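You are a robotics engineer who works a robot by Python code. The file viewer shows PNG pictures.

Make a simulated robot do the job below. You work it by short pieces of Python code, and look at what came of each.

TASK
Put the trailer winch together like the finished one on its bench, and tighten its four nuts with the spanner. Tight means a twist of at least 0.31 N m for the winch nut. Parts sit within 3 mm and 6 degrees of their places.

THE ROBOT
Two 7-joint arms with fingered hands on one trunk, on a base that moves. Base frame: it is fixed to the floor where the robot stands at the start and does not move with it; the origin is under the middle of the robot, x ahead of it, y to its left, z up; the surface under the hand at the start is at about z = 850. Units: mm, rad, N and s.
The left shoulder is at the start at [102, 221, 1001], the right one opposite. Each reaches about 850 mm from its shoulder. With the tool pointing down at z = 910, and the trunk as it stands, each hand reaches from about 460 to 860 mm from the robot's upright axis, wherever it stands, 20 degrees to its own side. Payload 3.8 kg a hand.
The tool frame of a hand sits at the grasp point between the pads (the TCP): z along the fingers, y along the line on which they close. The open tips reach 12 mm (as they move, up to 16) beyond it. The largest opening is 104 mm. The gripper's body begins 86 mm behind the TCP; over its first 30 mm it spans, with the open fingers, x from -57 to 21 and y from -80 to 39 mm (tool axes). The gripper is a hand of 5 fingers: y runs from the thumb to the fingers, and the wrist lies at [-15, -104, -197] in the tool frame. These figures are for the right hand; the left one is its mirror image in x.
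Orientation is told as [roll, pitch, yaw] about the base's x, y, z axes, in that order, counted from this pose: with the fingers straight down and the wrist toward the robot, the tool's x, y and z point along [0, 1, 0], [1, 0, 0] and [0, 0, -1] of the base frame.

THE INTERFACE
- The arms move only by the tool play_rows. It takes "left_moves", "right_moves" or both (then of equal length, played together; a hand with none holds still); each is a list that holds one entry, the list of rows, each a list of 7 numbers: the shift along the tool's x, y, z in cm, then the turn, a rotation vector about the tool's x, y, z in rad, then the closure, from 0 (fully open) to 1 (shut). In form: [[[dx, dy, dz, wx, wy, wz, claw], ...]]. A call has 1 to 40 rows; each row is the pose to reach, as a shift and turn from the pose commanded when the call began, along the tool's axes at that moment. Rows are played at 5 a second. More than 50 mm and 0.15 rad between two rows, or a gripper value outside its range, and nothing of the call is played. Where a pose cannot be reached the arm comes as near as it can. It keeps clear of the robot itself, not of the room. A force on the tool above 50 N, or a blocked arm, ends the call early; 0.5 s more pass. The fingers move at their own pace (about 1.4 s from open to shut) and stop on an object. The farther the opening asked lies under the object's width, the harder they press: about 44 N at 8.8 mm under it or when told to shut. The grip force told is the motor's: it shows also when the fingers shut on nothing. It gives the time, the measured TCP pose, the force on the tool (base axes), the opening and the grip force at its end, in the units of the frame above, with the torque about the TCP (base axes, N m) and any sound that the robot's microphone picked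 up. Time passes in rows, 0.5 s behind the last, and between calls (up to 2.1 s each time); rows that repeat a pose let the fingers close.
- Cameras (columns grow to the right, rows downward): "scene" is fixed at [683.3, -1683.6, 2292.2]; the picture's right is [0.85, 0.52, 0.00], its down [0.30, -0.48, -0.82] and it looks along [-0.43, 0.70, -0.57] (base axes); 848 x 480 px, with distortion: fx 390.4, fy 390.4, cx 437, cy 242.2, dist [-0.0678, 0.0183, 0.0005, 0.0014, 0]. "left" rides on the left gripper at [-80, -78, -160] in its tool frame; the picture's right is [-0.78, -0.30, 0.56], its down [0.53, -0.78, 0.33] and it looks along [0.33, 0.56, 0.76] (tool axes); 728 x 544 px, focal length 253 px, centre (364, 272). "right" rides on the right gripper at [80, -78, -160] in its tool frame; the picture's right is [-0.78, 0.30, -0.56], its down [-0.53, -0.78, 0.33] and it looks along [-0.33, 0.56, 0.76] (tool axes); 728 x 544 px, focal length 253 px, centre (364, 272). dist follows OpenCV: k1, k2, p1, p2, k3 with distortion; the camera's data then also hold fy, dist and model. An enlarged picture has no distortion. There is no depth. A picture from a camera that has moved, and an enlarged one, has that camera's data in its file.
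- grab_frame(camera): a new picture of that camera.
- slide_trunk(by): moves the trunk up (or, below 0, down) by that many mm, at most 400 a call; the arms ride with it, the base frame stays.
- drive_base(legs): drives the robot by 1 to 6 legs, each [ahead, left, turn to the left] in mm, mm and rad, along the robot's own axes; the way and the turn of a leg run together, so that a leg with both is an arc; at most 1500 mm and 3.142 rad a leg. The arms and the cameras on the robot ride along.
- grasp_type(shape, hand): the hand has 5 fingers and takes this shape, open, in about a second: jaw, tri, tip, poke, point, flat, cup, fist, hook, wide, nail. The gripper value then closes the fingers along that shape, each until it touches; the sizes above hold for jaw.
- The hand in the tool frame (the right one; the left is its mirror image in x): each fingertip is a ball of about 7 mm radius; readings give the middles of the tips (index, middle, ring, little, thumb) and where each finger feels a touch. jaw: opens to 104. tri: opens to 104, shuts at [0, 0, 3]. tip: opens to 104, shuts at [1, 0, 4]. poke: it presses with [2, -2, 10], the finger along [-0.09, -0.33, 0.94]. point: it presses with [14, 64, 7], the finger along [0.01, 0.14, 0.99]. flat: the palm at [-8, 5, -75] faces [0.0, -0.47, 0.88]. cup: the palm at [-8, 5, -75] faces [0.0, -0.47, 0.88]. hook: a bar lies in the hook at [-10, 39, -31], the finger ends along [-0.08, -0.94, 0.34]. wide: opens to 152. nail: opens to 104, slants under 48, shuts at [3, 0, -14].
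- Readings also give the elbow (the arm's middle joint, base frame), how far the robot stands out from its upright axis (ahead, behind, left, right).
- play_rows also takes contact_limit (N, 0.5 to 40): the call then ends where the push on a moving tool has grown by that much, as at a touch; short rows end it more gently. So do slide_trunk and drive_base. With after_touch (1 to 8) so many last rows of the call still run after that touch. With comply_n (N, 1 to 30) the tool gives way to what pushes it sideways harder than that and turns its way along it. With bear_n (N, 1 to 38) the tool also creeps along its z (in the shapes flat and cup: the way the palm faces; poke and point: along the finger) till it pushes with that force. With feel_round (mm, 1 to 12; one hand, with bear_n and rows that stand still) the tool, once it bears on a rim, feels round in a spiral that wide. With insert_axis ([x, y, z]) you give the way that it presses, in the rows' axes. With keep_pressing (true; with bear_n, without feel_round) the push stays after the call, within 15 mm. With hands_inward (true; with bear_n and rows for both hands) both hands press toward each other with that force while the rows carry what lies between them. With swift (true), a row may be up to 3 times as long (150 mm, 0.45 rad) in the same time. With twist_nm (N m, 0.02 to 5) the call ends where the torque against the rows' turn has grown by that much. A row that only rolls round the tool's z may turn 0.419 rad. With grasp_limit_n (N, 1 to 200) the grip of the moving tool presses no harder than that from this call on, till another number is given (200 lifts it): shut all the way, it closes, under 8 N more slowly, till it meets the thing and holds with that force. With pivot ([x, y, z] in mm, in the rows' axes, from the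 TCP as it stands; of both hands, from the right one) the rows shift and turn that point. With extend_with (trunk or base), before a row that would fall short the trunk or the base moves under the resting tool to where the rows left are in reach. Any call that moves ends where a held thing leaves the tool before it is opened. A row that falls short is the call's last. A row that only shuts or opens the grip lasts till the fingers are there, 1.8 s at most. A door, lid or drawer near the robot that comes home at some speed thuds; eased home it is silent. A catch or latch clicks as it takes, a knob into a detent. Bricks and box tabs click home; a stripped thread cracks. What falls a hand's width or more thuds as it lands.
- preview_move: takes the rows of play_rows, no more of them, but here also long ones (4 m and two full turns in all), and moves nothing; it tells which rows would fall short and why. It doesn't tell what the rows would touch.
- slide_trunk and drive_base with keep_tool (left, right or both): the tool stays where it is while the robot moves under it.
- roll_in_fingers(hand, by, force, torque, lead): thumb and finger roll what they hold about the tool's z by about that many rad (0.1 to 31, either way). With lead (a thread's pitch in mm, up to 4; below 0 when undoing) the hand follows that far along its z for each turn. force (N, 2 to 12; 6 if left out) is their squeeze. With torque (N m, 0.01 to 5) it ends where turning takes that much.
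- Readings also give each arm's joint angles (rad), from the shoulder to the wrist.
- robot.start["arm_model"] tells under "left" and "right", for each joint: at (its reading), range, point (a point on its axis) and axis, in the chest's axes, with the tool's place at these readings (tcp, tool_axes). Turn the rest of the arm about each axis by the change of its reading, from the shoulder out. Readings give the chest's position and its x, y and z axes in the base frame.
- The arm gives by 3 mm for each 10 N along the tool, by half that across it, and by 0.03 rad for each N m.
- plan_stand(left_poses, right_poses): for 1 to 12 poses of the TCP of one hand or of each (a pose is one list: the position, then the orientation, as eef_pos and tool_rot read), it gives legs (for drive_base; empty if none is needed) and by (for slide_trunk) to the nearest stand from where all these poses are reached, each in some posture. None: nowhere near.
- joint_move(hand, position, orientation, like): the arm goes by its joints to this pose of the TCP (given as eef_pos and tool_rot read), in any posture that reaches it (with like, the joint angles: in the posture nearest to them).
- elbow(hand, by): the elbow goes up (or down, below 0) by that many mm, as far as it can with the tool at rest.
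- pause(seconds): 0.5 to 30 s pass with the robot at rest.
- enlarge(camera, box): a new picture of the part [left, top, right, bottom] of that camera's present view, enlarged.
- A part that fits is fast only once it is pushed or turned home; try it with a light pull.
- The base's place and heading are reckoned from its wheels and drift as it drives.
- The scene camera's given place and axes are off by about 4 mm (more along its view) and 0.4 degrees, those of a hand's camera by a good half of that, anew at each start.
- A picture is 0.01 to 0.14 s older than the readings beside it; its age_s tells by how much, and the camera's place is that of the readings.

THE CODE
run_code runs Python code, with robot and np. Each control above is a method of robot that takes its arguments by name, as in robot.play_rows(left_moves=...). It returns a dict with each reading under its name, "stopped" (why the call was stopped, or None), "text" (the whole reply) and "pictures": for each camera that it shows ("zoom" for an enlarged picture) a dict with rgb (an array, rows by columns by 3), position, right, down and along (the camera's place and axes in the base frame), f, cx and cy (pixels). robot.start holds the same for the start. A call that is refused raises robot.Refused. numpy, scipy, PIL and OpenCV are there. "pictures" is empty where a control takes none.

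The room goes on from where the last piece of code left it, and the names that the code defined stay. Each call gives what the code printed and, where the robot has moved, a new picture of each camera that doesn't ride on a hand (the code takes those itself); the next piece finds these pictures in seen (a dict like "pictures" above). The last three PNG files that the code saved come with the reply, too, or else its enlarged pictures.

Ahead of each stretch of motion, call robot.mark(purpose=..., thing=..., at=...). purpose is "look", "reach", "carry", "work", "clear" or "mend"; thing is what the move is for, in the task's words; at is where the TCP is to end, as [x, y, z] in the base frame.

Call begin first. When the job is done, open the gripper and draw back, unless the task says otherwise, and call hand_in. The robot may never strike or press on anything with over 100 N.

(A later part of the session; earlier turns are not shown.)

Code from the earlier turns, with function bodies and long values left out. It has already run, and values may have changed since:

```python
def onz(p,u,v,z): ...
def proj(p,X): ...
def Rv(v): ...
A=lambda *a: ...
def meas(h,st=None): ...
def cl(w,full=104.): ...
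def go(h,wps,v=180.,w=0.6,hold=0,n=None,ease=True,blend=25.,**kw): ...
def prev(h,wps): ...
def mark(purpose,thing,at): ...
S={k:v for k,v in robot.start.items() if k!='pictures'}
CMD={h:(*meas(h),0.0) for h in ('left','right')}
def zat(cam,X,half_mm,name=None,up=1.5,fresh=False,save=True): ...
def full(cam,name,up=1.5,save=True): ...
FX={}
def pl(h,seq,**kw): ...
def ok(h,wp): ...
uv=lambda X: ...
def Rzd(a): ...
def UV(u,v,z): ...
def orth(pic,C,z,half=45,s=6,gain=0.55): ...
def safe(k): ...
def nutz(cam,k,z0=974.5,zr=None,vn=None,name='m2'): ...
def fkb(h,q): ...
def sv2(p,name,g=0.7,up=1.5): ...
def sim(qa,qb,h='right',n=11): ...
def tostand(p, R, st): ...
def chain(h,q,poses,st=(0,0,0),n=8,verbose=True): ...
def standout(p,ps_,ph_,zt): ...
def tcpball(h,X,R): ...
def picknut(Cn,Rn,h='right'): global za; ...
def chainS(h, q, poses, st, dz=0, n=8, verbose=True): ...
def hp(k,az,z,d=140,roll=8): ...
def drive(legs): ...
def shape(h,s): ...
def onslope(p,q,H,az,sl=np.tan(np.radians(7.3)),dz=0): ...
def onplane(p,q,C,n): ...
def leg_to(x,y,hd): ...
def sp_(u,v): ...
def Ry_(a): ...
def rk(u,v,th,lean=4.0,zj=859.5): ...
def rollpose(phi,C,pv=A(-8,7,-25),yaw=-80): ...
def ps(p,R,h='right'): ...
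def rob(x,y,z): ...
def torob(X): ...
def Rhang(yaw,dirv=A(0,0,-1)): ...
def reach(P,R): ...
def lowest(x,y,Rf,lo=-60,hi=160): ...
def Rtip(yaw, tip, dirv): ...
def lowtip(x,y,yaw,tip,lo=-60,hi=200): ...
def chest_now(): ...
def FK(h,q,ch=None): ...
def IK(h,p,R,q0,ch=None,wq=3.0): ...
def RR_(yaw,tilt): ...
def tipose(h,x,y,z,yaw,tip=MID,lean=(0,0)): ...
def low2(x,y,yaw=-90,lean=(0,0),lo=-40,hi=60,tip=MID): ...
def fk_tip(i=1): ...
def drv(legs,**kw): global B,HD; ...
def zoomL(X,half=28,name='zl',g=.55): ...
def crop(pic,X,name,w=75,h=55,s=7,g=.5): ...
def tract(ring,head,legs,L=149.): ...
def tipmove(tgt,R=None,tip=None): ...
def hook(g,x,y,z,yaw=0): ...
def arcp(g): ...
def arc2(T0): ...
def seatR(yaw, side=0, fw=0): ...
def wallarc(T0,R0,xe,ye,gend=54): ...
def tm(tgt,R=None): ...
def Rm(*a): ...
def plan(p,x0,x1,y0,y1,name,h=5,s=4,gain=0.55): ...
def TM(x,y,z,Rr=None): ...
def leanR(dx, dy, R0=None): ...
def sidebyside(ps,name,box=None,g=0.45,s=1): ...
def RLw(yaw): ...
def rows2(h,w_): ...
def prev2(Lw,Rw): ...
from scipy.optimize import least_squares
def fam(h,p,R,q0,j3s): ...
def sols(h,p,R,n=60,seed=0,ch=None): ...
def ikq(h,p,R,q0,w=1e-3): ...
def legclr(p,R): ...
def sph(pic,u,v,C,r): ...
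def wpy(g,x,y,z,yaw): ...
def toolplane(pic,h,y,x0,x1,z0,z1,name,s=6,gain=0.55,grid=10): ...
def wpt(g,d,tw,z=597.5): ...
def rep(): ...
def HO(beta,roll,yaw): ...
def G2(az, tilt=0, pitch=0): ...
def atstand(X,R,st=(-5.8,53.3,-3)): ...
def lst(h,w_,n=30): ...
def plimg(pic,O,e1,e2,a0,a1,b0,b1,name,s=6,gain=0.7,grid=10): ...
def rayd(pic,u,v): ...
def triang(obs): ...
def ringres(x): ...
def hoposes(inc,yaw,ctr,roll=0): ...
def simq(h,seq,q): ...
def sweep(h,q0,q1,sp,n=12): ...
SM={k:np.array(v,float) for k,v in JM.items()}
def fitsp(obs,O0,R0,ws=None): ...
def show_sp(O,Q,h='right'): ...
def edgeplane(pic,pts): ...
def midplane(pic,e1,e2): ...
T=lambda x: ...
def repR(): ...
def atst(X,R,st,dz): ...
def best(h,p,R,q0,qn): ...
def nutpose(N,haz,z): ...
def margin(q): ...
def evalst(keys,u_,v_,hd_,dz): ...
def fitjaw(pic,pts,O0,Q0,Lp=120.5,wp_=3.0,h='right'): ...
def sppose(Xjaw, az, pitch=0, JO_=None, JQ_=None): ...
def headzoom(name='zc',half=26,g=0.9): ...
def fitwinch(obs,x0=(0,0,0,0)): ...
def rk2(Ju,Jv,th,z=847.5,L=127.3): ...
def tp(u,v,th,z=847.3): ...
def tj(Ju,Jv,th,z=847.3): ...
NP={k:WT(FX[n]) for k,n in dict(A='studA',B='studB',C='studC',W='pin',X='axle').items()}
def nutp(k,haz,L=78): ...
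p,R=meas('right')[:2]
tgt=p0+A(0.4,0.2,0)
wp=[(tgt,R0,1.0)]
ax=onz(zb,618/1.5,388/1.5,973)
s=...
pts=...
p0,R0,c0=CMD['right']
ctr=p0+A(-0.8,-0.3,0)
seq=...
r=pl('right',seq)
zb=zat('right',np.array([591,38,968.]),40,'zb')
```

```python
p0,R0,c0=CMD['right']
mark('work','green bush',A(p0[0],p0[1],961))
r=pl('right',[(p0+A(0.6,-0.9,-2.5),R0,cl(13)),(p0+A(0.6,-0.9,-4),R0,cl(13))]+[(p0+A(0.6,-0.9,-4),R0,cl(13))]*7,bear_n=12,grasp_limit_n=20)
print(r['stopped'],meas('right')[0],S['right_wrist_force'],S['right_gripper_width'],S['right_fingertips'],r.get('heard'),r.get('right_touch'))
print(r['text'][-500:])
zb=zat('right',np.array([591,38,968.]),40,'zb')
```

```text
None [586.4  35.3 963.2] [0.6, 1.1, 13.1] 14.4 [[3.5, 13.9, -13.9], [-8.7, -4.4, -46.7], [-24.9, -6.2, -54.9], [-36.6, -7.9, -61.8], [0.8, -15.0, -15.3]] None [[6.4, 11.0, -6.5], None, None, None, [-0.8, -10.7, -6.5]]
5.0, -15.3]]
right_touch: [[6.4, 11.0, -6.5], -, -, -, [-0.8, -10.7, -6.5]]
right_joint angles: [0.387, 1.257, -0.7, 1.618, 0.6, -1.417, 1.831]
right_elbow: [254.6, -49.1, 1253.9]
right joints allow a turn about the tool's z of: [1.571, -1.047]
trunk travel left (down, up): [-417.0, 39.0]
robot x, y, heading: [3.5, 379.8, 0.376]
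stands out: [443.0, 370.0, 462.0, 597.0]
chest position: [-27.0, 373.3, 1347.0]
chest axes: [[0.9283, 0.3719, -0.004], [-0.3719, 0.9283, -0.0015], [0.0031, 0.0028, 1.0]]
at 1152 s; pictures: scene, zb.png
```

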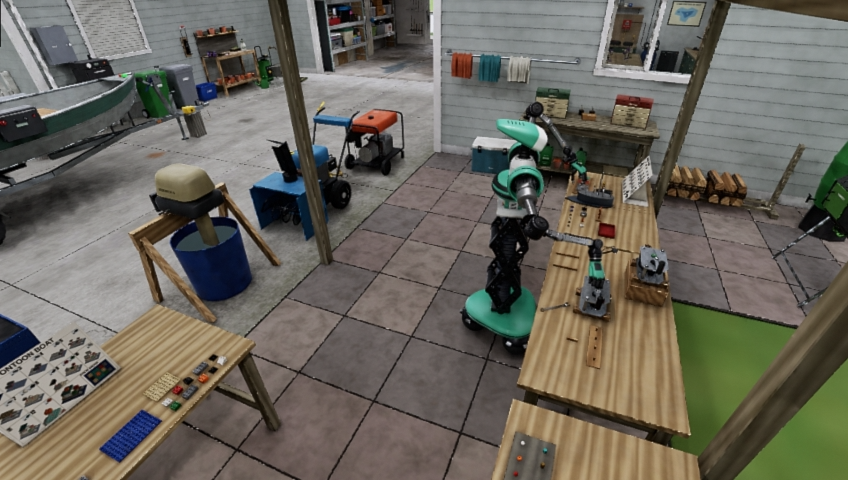

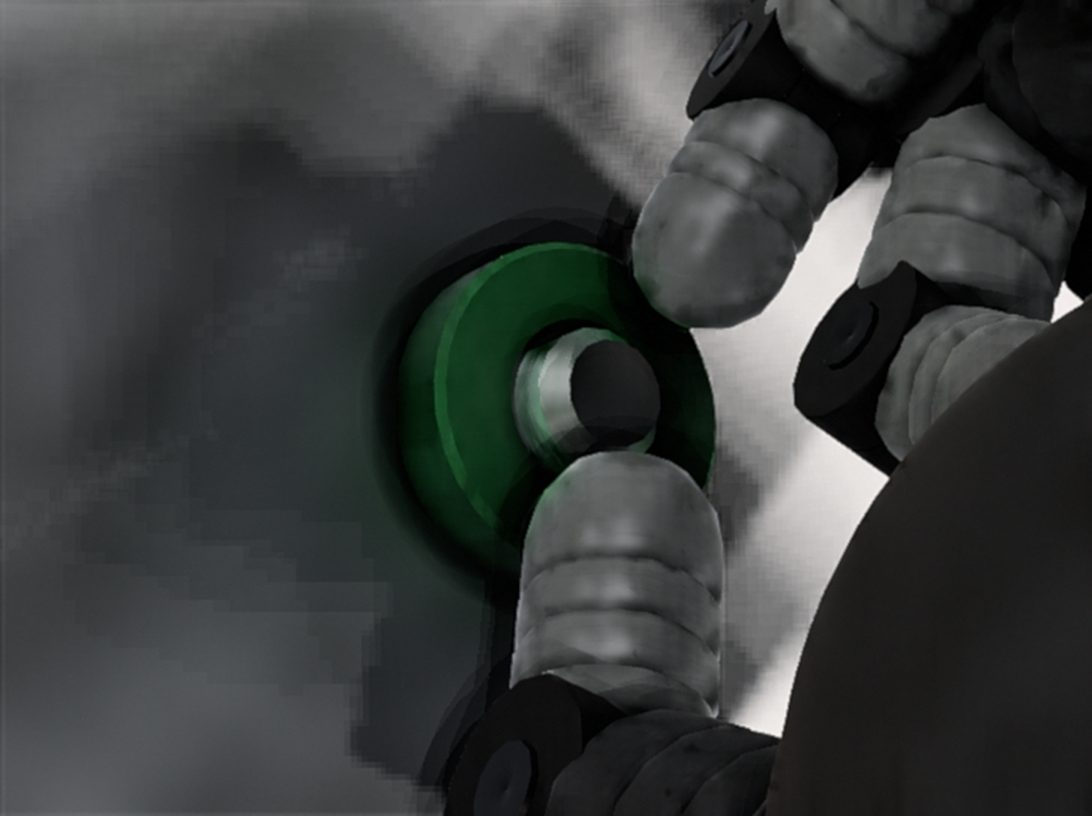

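```python
ax=onz(zb,615/1.5,393/1.5,973); print('axle',ax)
for z in (966,967,968,969,970):
    pts=np.array([onz(zb,u/1.5,v/1.5,z) for u,v in [(716,420),(708,365),(560,242),(510,255),(465,298),(441,355),(440,415),(456,475),(485,520),(708,480)]])
    s=least_squares(lambda x:np.hypot(pts[:,0]-x[0],pts[:,1]-x[1])-x[2],[591,37,13])
    print(z,s.x,np.abs(s.fun).max().round(1))
for z in (960,961,962,963,964):
    pts=np.array([onz(zb,u/1.5,v/1.5,z) for u,v in [(435,298),(408,345),(398,400),(405,460),(430,515),(470,555)]])
    print(z, np.hypot(pts[:,0]-ax[0],pts[:,1]-ax[1]).round(1))
print(FX)
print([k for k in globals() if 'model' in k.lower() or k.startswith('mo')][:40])
import glob,os
fs=sorted(glob.glob('*.png'),key=os.path.getmtime); print(os.getcwd(),len(fs)); print(fs)
```

```text
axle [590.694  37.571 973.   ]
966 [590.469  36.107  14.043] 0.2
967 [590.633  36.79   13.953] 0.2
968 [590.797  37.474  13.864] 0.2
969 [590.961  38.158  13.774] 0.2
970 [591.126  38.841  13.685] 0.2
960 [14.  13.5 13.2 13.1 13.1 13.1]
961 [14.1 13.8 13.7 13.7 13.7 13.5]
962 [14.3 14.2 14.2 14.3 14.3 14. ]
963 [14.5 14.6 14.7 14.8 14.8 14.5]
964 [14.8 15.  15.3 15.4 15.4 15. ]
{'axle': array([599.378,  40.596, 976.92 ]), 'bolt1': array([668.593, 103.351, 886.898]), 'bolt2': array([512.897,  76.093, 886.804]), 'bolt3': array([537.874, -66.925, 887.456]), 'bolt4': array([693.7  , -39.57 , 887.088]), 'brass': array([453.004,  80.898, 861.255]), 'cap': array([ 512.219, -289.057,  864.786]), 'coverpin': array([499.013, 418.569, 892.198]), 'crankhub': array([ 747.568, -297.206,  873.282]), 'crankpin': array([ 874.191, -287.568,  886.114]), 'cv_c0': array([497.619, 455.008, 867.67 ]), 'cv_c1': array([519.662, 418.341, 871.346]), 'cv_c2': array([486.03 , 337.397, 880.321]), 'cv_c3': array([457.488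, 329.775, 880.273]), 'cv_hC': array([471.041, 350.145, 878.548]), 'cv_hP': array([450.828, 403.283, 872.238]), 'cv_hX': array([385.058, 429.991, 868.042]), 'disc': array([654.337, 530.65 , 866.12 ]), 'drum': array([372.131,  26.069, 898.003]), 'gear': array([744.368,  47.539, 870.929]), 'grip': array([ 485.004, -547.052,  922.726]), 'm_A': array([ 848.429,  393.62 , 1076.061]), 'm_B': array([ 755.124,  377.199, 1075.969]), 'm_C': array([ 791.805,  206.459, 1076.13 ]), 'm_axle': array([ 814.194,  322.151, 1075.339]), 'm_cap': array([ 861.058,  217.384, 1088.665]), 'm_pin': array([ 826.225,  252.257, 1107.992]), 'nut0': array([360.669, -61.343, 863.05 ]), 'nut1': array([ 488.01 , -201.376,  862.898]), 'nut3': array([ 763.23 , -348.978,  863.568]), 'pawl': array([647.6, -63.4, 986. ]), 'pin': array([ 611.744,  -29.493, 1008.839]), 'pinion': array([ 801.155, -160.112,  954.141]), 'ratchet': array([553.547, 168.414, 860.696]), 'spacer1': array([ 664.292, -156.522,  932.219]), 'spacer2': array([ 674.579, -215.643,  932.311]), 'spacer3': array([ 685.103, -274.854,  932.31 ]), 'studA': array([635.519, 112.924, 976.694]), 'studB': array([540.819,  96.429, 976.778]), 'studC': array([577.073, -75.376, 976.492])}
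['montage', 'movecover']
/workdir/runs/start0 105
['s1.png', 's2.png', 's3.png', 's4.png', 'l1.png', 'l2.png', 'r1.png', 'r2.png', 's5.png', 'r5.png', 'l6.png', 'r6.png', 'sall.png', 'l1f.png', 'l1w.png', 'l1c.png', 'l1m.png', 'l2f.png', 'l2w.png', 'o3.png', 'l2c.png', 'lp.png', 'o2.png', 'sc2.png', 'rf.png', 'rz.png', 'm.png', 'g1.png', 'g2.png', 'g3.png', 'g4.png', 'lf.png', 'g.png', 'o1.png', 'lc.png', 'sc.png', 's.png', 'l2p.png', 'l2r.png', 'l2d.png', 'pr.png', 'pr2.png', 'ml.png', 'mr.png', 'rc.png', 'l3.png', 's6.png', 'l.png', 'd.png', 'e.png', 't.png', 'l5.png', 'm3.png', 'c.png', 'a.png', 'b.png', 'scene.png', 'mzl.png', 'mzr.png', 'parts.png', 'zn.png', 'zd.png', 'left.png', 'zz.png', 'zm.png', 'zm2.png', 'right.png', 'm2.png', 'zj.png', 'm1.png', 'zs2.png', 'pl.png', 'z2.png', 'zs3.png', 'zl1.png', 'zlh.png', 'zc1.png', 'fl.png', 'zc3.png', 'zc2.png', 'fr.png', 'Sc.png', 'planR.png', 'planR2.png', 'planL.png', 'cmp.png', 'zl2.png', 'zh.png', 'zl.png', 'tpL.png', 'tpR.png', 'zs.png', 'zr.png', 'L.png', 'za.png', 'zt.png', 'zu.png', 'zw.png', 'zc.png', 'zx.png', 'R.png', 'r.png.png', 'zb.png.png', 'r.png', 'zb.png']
at 1152 s; pictures: none, as the robot has not moved
```

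```python
zA=zat('right',A(627,111,968),16,'zA')
zB=zat('right',A(534,94.5,968),16,'zB')
zs=zat('scene',UV(410,-176,852),130,'zs')
```

```text
at 1152 s; pictures: zA.png, zB.png, zs.png
```

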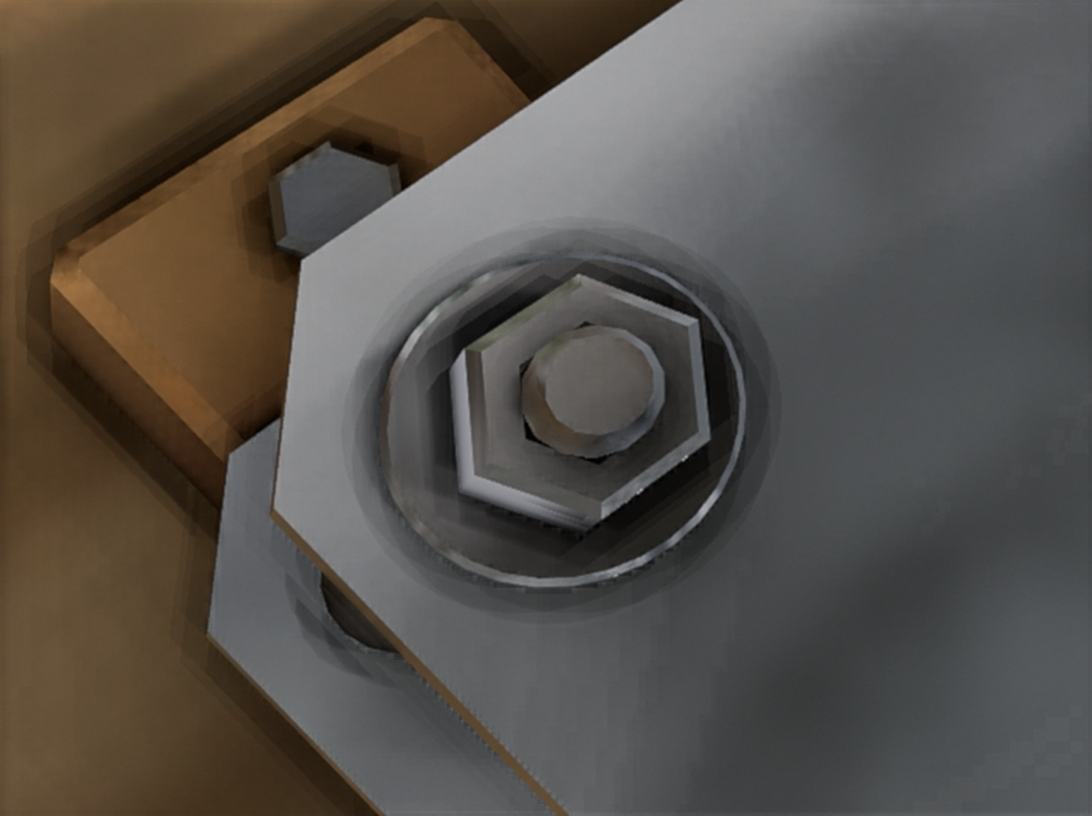

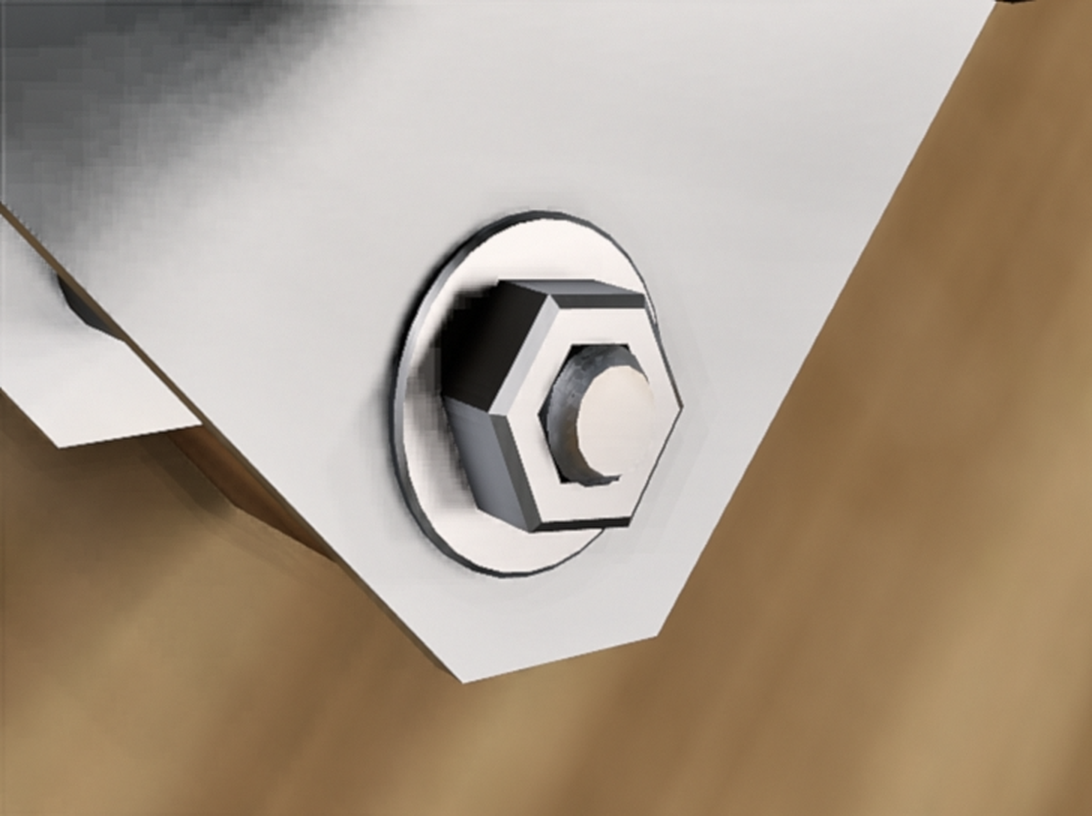

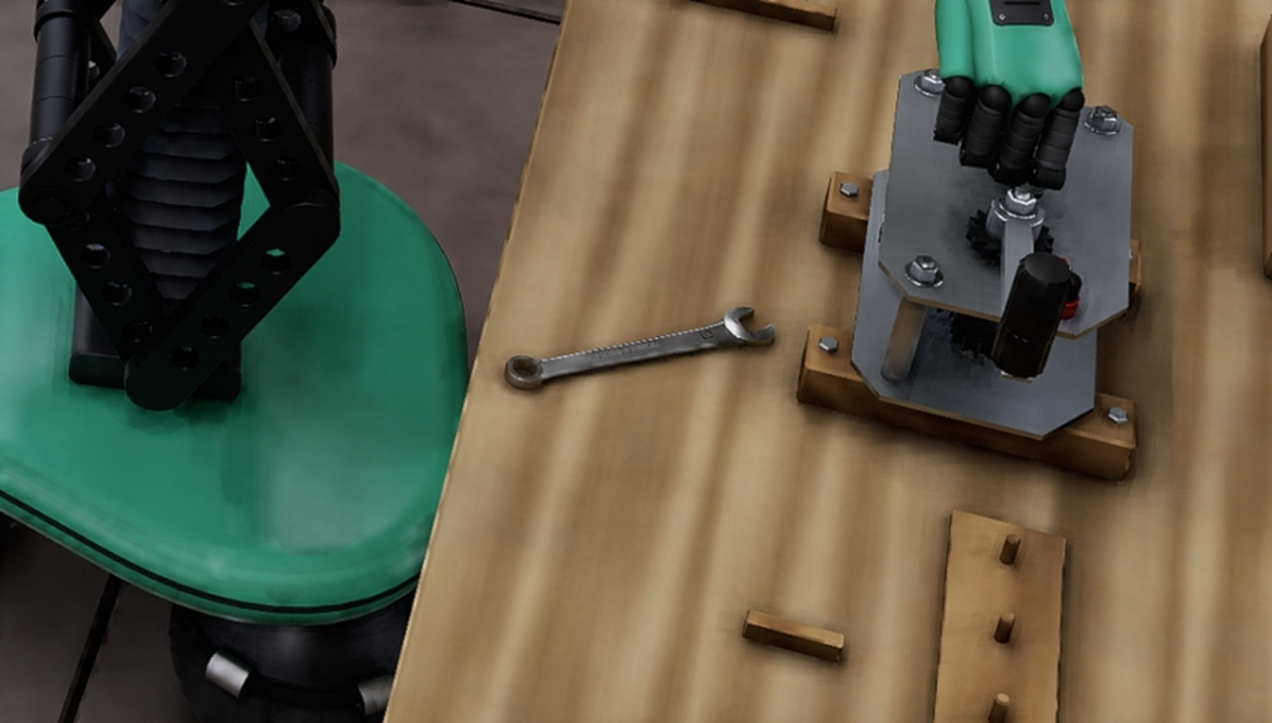

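```python
def hexc(pic,pts,X0,z=None,af=13.0):
    # corners in 1.5x px; returns centre, corner azimuth mod 60 (= edge direction)
    def f(x):
        zz=x[2] if z is None else z
        a=np.radians(x[3])+np.arange(6)*np.pi/3
        q=proj(pic,np.stack([x[0]+af/np.sqrt(3)*np.cos(a),x[1]+af/np.sqrt(3)*np.sin(a),zz+0*a],-1))*1.5
        return np.concatenate([ (q-A(*p_))[np.argmin(np.hypot(*(q-A(*p_)).T))] for p_ in pts])
    bs=min((least_squares(f,[X0[0],X0[1],X0[2],a]) for a in (0,15,30,45)),key=lambda s:s.cost)
    x=bs.x; return A(x[0],x[1],x[2] if z is None else z),x[3]%60,np.abs(bs.fun).max().round(1)
cA=[(580,273),(699,318),(711,441),(603,520),(468,478),(465,348)]
cB=[(550,294),(643,294),(683,405),(630,526),(533,532),(492,413)]
for z in (None,969,970):
    print(hexc(zA,cA,A(627,111,969),z),hexc(zB,cB,A(534,94,969),z))
print('studA',onz(zA,598/1.5,382/1.5,973),'studB',onz(zB,615/1.5,421/1.5,973))
print('B hex foot',[onz(zB,u/1.5,v/1.5,z).round(1) for z in (962.5,963.5) for u,v in [(500,280),(445,395),(478,510)]])
print('spanner scene', uv(onz(zs,749/1.5,329/1.5,854)), uv(onz(zs,522/1.5,367/1.5,856)), 'C',uv(onz(zs,925/1.5,261/1.5,973)),'A',uv(onz(zs,1103/1.5,112/1.5,973)),'W',uv(onz(zs,1022/1.5,193/1.5,1005)))
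print(SM)
print(uv(NP['C']),uv(NP['A']),uv(NP['W']))
```

```text
(array([626.874, 110.286, 971.683]), np.float64(35.678605046699786), np.float64(3.9)) (array([531.201,  92.774, 967.046]), np.float64(46.38814097615239), np.float64(1.5))
(array([627.063, 109.711, 969.   ]), np.float64(35.67874311452124), np.float64(5.8)) (array([532.266,  93.4  , 969.   ]), np.float64(46.38819471121006), np.float64(2.2))
(array([626.993, 109.926, 970.   ]), np.float64(35.678696220421216), np.float64(5.1)) (array([532.811,  93.721, 970.   ]), np.float64(46.38822362921503), np.float64(2.8))
studA [627.237 109.831 973.   ] studB [532.607  93.767 973.   ]
B hex foot [array([539.7,  91.8, 962.5]), array([537.4,  98.7, 962.5]), array([530.5, 100.8, 962.5]), array([540.2,  92.1, 963.5]), array([537.9,  99. , 963.5]), array([531. , 101.1, 963.5])]
spanner scene [ 475.993 -122.532] [ 354.051 -207.147] C [ 554.778 -166.486] A [644.839   8.387] W [ 597.768 -126.704]
{'tL': array([9.784, 6.915, 0.   ]), 'cL': array([-3.925,  6.768,  0.   ]), 'cR': array([-3.875, -6.768,  0.   ]), 'tR': array([10.189, -6.915,  0.   ]), 'sL': array([-12.348,  10.779,   0.   ]), 'ringT': array([-144.406,   38.693,    1.25 ]), 'ringB': array([-144.406,   38.693,   -6.75 ])}
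[ 547.592 -175.42 ] [638.402  -0.415] [ 589.827 -136.388]
at 1152 s; pictures: none, as the robot has not moved
```

```python
NUT={'A':[A(627.1,109.8),35.7],'B':[A(532.7,93.7),46.4]}
p0,R0,c0=CMD['right']
Rs=G2(44.7,90); pin=UV(404.9,-175.9,0); T=pin-Rs@A(3.3,-1.5,0); T[2]=885
wp=[(A(p0[0]-2,p0[1],990),R0,cl(18)),(UV(545,-80,1020),G2(33,90),cl(22)),(UV(440,-150,990),G2(42,90),cl(22)),(T,Rs,cl(22))]
print(prev('right',wp).split('\n')[0])
# reach of the strokes
def strokep(N,haz,z,pitch=0,L=78):
    R_=G2(haz-180,90,0); a=np.radians(haz)
    return (A(N[0]+L*np.cos(a),N[1]+L*np.sin(a),z+L*np.sin(np.radians(pitch))),Rzd(haz-180)@Rv(A(0,np.radians(pitch),0))@G2(0,90),1.0)
for k,z,pt in (('C',957,0),('W',989,0),('B',957,0),('A',957,8)):
    for hz in ((260,220,180,160)):
        w_=[(A(p0[0],p0[1],1030),R0,1),strokep(NP[k],hz,z,pt)]
        print(k,hz,prev('right',w_).split('\n')[0][:150])
```

```text
every row is in reach
C 260 every row is in reach
C 220 every row is in reach
C 180 every row is in reach
C 160 every row is in reach
W 260 every row is in reach
W 220 every row is in reach
W 180 every row is in reach
W 160 every row is in reach
B 260 every row is in reach
B 220 every row is in reach
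B 180 every row is in reach
B 160 every row is in reach
A 260 every row is in reach
A 220 every row is in reach
A 180 every row is in reach
A 160 every row is in reach
at 1152 s; pictures: scene
```

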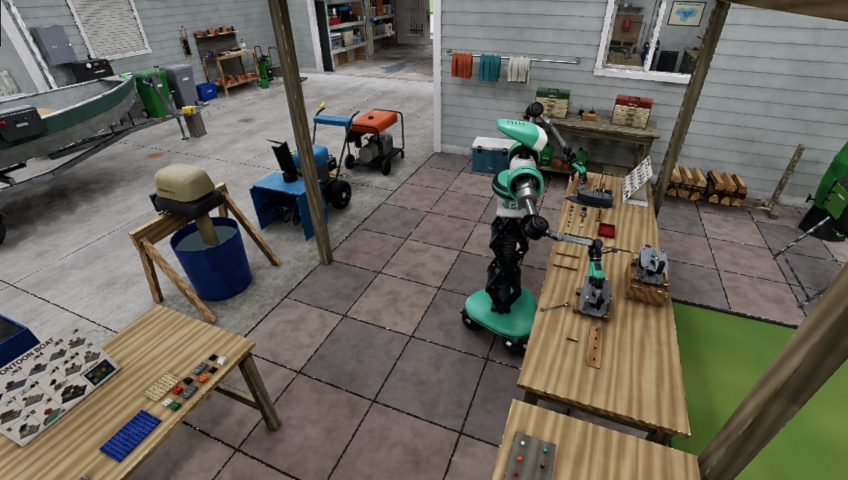

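```python
mark('reach','spanner',T)
if ok('right',wp):
    r=go('right',wp,v=150,blend=30); print(r['stopped'],meas('right')[0],S['right_gripper_width'])
zs=zat('right',UV(405,-176,853),95,'zs')
zc=zat('right',NP['C']+A(-1,-1,-4),16,'zc')
pr=full('right','r')
```

```text
None [ 426.9 -106.8  885.1] 22.3
at 1156 s; pictures: scene, zs.png, zc.png, r.png
```

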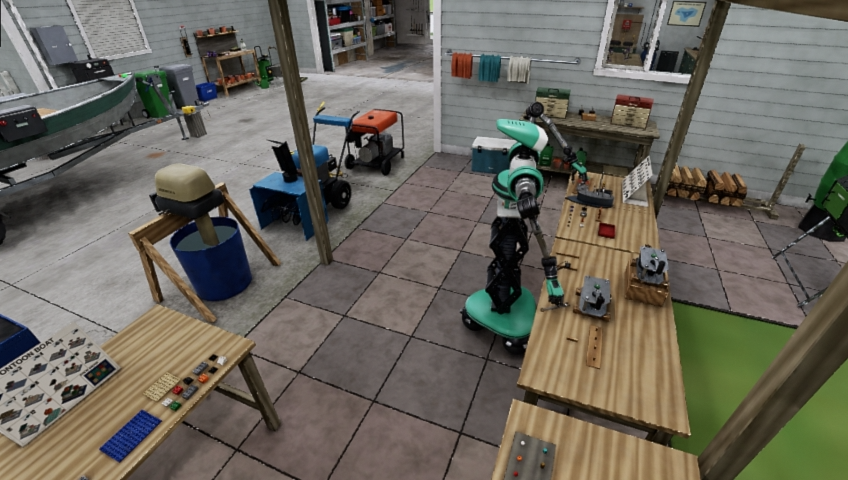

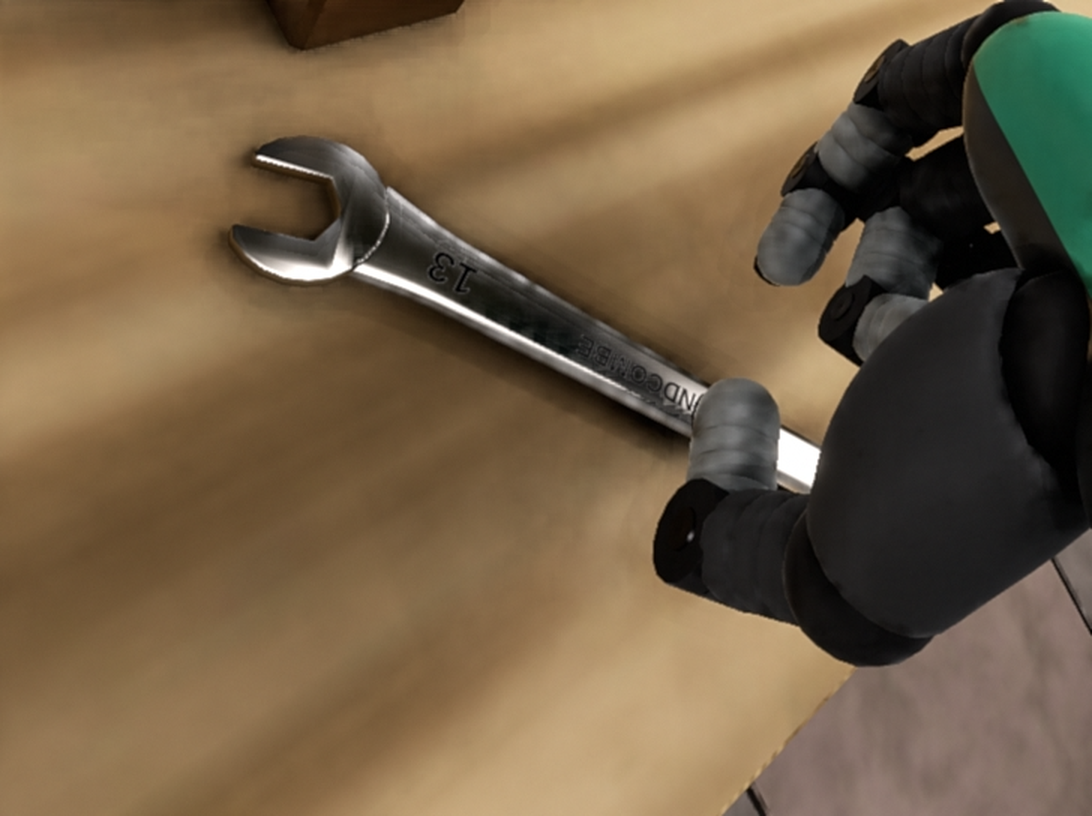

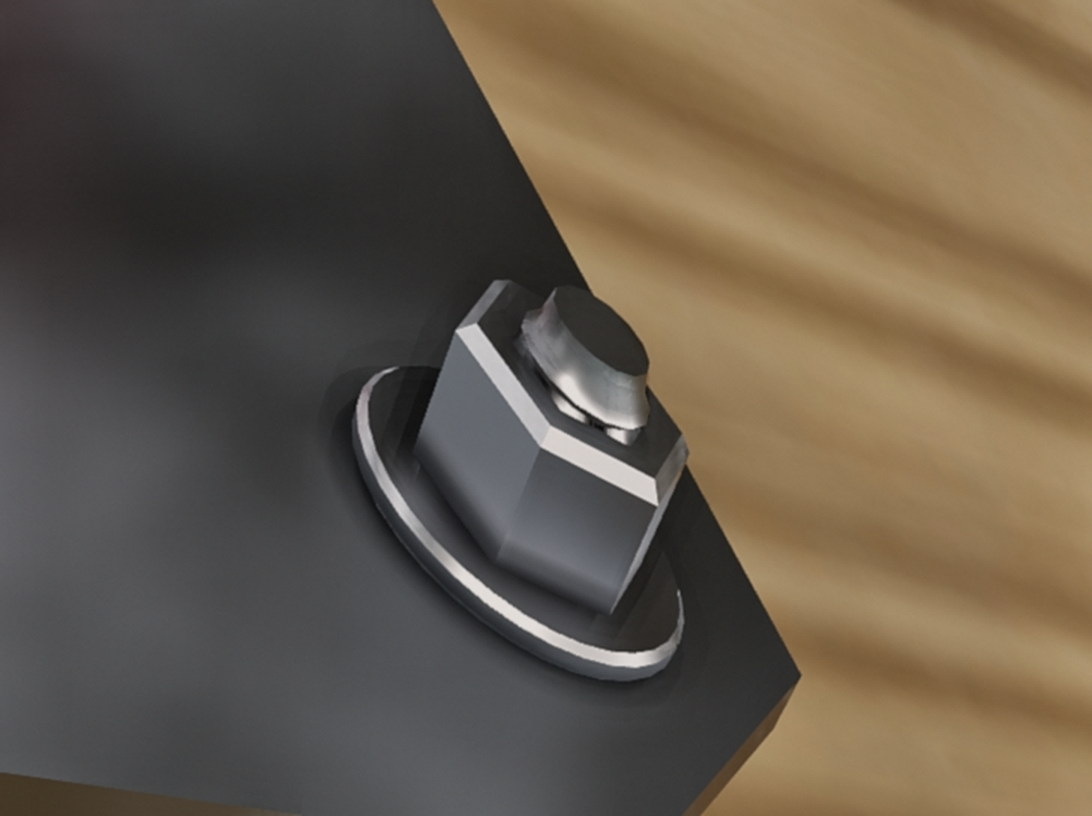

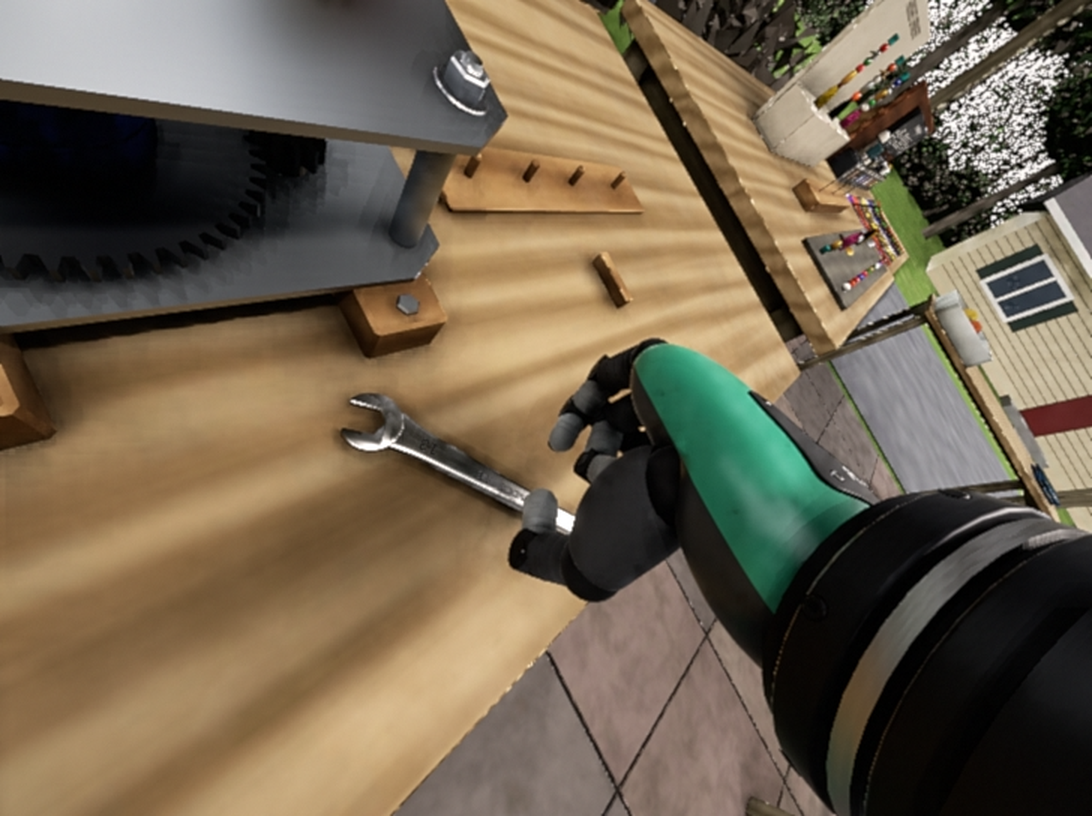

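```python
p,R=meas('right')[:2]
pts=dict(tL=(232,226),cL=(315,240),cR=(331,178),tR=(257,155))
def f(x): 
    Q=Rzd(x[2]); O=A(x[0],x[1],855.8)
    return np.concatenate([proj(zs,O+Q@SM[k]).ravel()*1.5-A(*q) for k,q in pts.items()])
s=least_squares(f,[484,-48,60]); print(s.x,s.fun.round(1)); Oj=A(s.x[0],s.x[1],855.8); azs=s.x[2]-15
for nm,L_,z in (('far top',[(480,255),(580,312),(700,386),(815,447)],854),('near low',[(450,322),(560,375),(690,437),(808,495)],852)):
    print(nm,[ (R.T@(onz(zs,u/1.5,v/1.5,z)-p))[:2].round(1).tolist() for u,v in L_])
print('jaw in tool',R.T@(Oj-p),'shank az',azs)
cC=[(495,281),(456,331),(540,447),(658,505),(689,455)]
print(hexc(zc,cC,A(569,-78,970)),hexc(zc,cC,A(569,-78,970),969.7), onz(zc,601/1.5,330/1.5,973))
print('foot',hexc(zc,[(415,452),(497,560),(612,614)],A(569,-78,963)))
print(S['right_fingertips'])
```

```text
[483.353 -44.39   61.131] [ 3.5 -2.8 -1.5  1.7  0.1  0.2 -2.3  1.1]
far top [[49.0, 5.3], [23.8, 5.5], [-9.9, 4.6], [-44.8, 5.8]]
near low [[47.5, -9.8], [21.4, -8.4], [-12.8, -6.5], [-47.8, -4.9]]
jaw in tool [83.965 -4.8   29.449] shank az 46.130859628123375
(array([569.467, -78.803, 970.35 ]), np.float64(23.023561102132252), np.float64(1.0)) (array([570.655, -79.52 , 969.7  ]), np.float64(23.02299585492861), np.float64(1.9)) [571.309 -79.843 973.   ]
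foot (array([569.778, -79.067, 963.423]), np.float64(23.418034920159617), np.float64(1.2))
[[2.6, 18.4, -12.9], [-8.7, -4.4, -46.7], [-24.9, -6.2, -54.9], [-36.6, -7.9, -61.8], [2.2, -19.0, -15.4]]
at 1156 s; pictures: none, as the robot has not moved
```

```python
NUT['C']=[A(569.8,-79.0),23.2]
p0,R0,c0=CMD['right']; pm,Rm_=meas('right')[:2]
Rs=G2(46.2,90); T=p0+R0@A(1.4,0.2,0); T[2]=840
mark('reach','spanner',T)
wp=[(A(T[0],T[1],860),Rs,cl(22)),(T,Rs,cl(22))]
if ok('right',wp):
    r=go('right',wp,v=25,ease=False,blend=5,contact_limit=2); print(r['stopped'],meas('right')[0]); repR()
    pm=meas('right')[0]
    if 840.5<pm[2]<846:
        p1=CMD['right'][0]
        r=pl('right',[(p1,Rs,1.0)]*3,bear_n=3,grasp_limit_n=6.5); print(meas('right')[0]); repR()
zs=zat('right',UV(425,-162,853),70,'zs')
```

```text
stopped in row 10 (right hand): the force on the tool changed by as much as was asked; the commanded pose now lies on the row's line, as far along as the tool got [ 428.5 -105.7  843.6]
stopped in row 10 (right hand): the force on the tool changed by as much as was asked; the commanded pose now lies on the row's line, as far along as the tool got w 22.8 F 0.1 [[2.4, 17.3, -13.9], [2.2, -19.0, -15.4]] [[6.5, 14.2, -7.0], None, None, None, None] False [-0.5, 0.0, 0.9] [0.02, -0.03, -0.01]
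[ 429.  -104.   842.8]
None w 8.5 F 4.8 [[3.4, 9.5, -14.1], [3.0, -13.0, -14.5]] [[4.3, 4.8, -12.4], None, None, None, [1.1, -8.0, -11.6]] False [-0.2, 0.4, 2.7] [0.0, -0.01, -0.03]
at 1161 s; pictures: scene, zs.png
```

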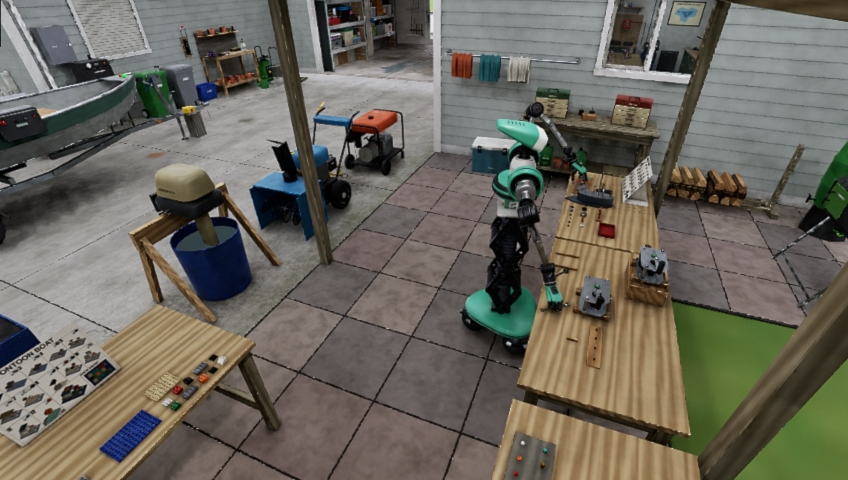

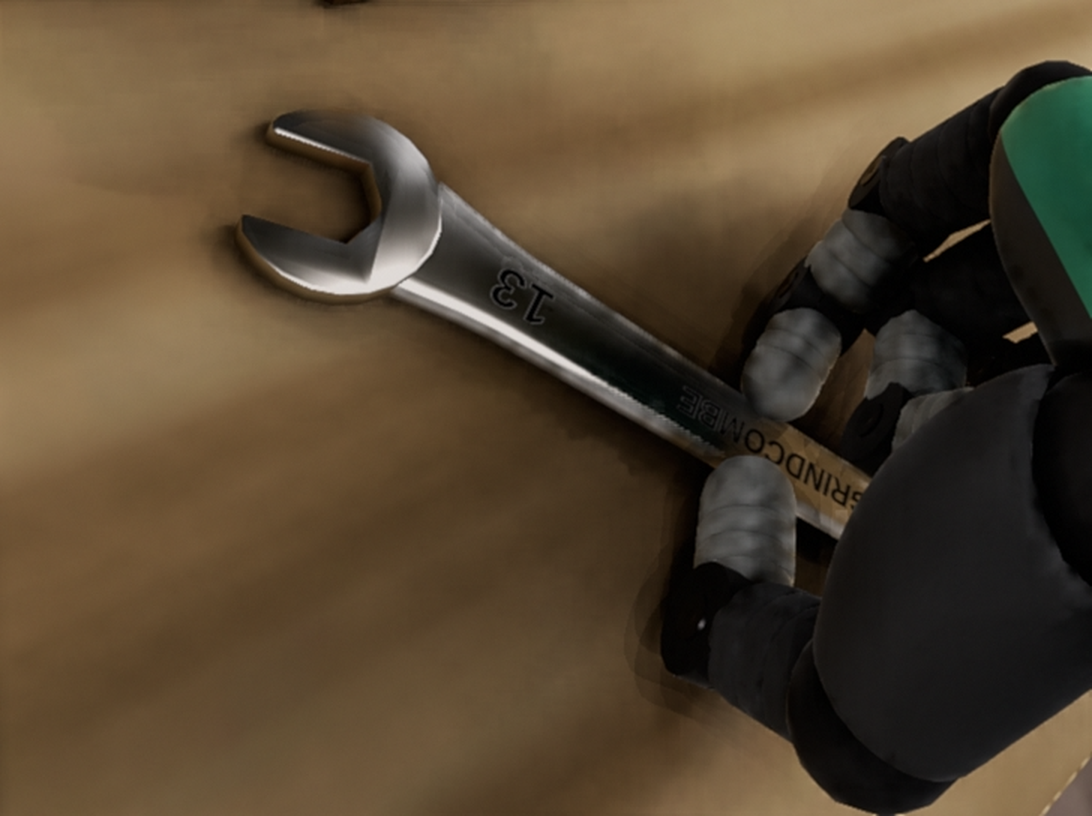

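```python
p,R=meas('right')[:2]
pts=dict(tL=(242,215),cL=(346,242),cR=(370,163),tR=(272,125))
def f(x): 
    Q=Rzd(x[2]); O=A(x[0],x[1],x[3])
    return np.concatenate([proj(zs,O+Q@SM[k]).ravel()*1.5-A(*q) for k,q in pts.items()])
s=least_squares(f,[484,-48,60,856]); print(s.x,s.fun.round(1))
JO,JQ=fitjaw(zs,pts,A(s.x[0],s.x[1],855.8),Rzd(s.x[2]),Lp=78,wp_=0.7); print(p+R@JO)
JO=R.T@(A(*s.x[:2],855.8)-p) if abs(s.x[3]-855.8)<1.5 else JO
p0,R0,c0=CMD['right']
mark('carry','spanner',A(p0[0],p0[1],885))
r=pl('right',[(A(p0[0],p0[1],z),R0,1.0) for z in (847,855,863,871,879,885)]); print(meas('right')[0]); repR()
zh=headzoom('zh',30)
zs=zat('right',meas('right')[0]+R0@A(25,0,-10),70,'zs')
```

```text
[482.707 -43.545  61.036 858.98 ] [ 1.6 -2.7  0.3  2.5 -0.3 -0.3 -1.7  0.6]
res [ 1.  -1.  -0.6  1.2  0.1 -1.2 -0.6  0.8  0.5 -0.5 -0. ]
jaw in tool [ 80.9  -1.7 -13.7] droop 2.0 yaw 0.6 roll -4.0
[483.615 -44.311 856.748]
[ 430.6 -104.9  884. ]
None w 5.4 F 6.3 [[3.7, 8.0, -13.9], [3.0, -13.6, -13.6]] [[3.8, 2.9, -10.9], None, None, None, [4.5, -9.6, -6.7]] False [-0.1, -0.5, -0.4] [-0.03, 0.0, -0.01]
{'tL': (420, 438), 'cL': (634, 503), 'cR': (686, 330), 'tR': (478, 255)}
at 1163 s; pictures: scene, zh.png, zs.png
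```

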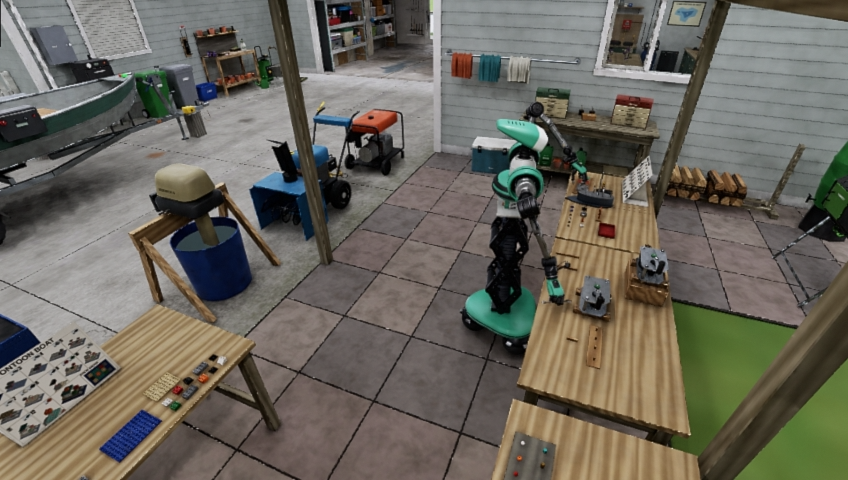

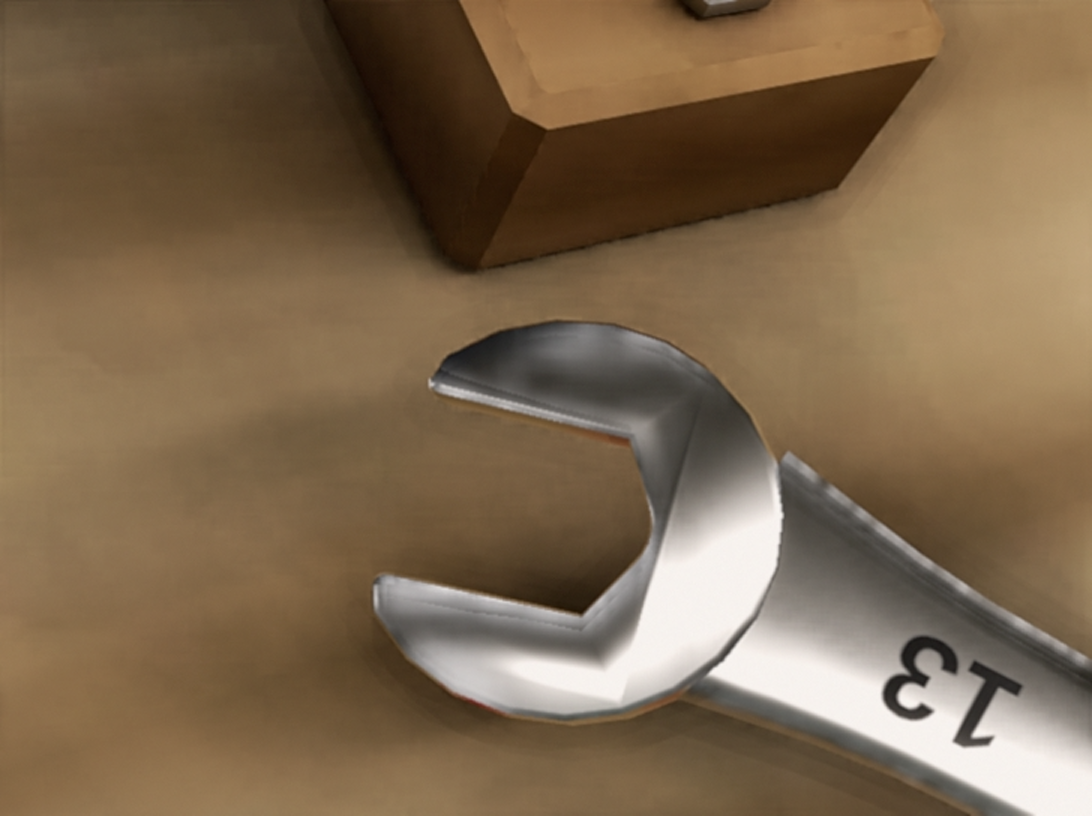

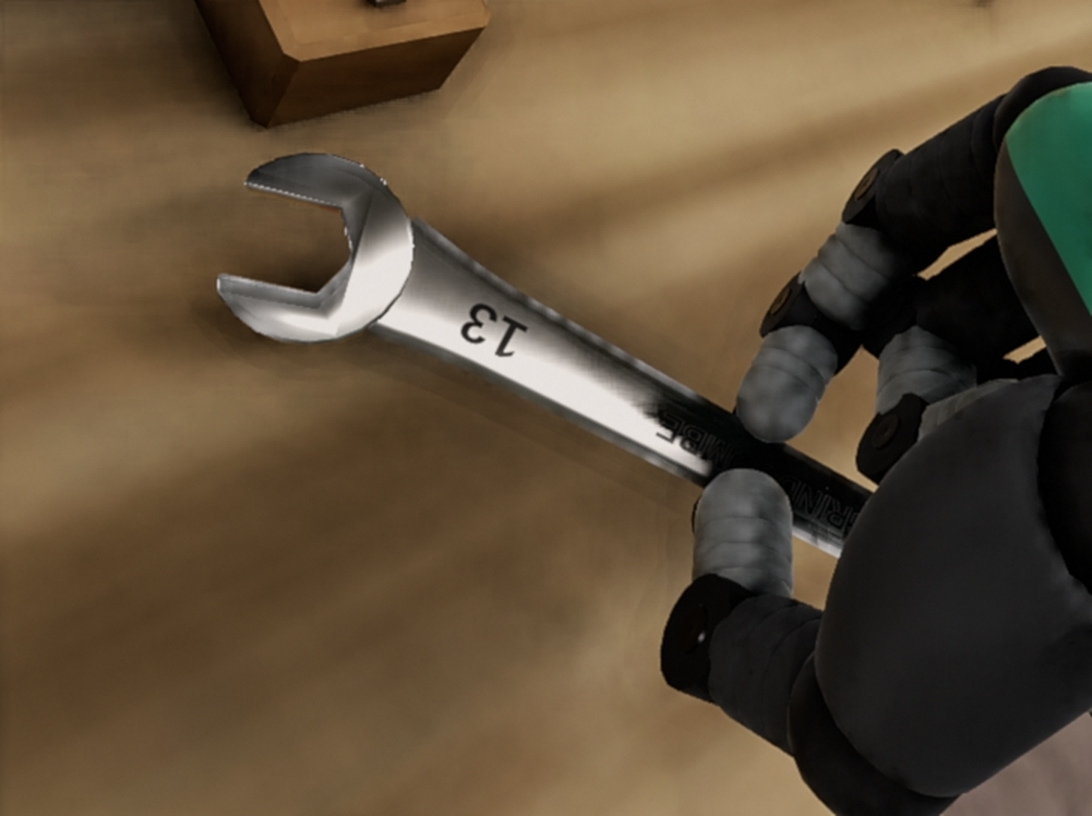

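```python
p,R=meas('right')[:2]
JO0,JQ0=JO.copy(),JQ.copy()
pts=dict(tL=(383,577),cL=(583,616),cR=(632,434),tR=(432,381))
for wp_ in (0.5,1.5,3):
    JO,JQ=fitjaw(zh,pts,p+R@JO0,R@JQ0,Lp=78,wp_=wp_)
print(S['right_touch'],S['right_fingertips'])
zf=zat('right',p+R@A(3,-2,-10),22,'zf',save=False); sv2(zf,'zf',0.6)
zc2=zat('scene',p+R@A(3,-2,-10),100,'zc2')
zl=zat('left',p+R@A(3,-2,-10),110,'zl')
```

```text
res [ 0.2 -2.3  1.   0.4  0.3  0.3 -1.5  1.6  0.5 -1.5 -0.7]
jaw in tool [79.3 -5.3 -1.4] droop 10.9 yaw 1.3 roll -25.5
res [ 0.4 -2.   1.6 -0.6 -0.1 -0.3 -2.1  2.3  1.7 -3.4 -0.1]
jaw in tool [79.3 -5.  -0.8] droop 10.7 yaw 0.5 roll -23.8
res [ 1.  -1.8  1.9 -2.1 -1.2 -1.  -2.6  3.4  3.4 -3.8  0.2]
jaw in tool [79.4 -4.5  0.2] droop 11.6 yaw 0.1 roll -22.2
[[3.8, 2.9, -10.9], None, None, None, [4.5, -9.6, -6.7]] [[3.7, 8.0, -13.9], [-8.2, -2.0, -57.8], [-26.0, -4.2, -66.1], [-37.1, -5.6, -71.3], [3.0, -13.6, -13.6]]
at 1163 s; pictures: zf.png, zc2.png, zl.png
```

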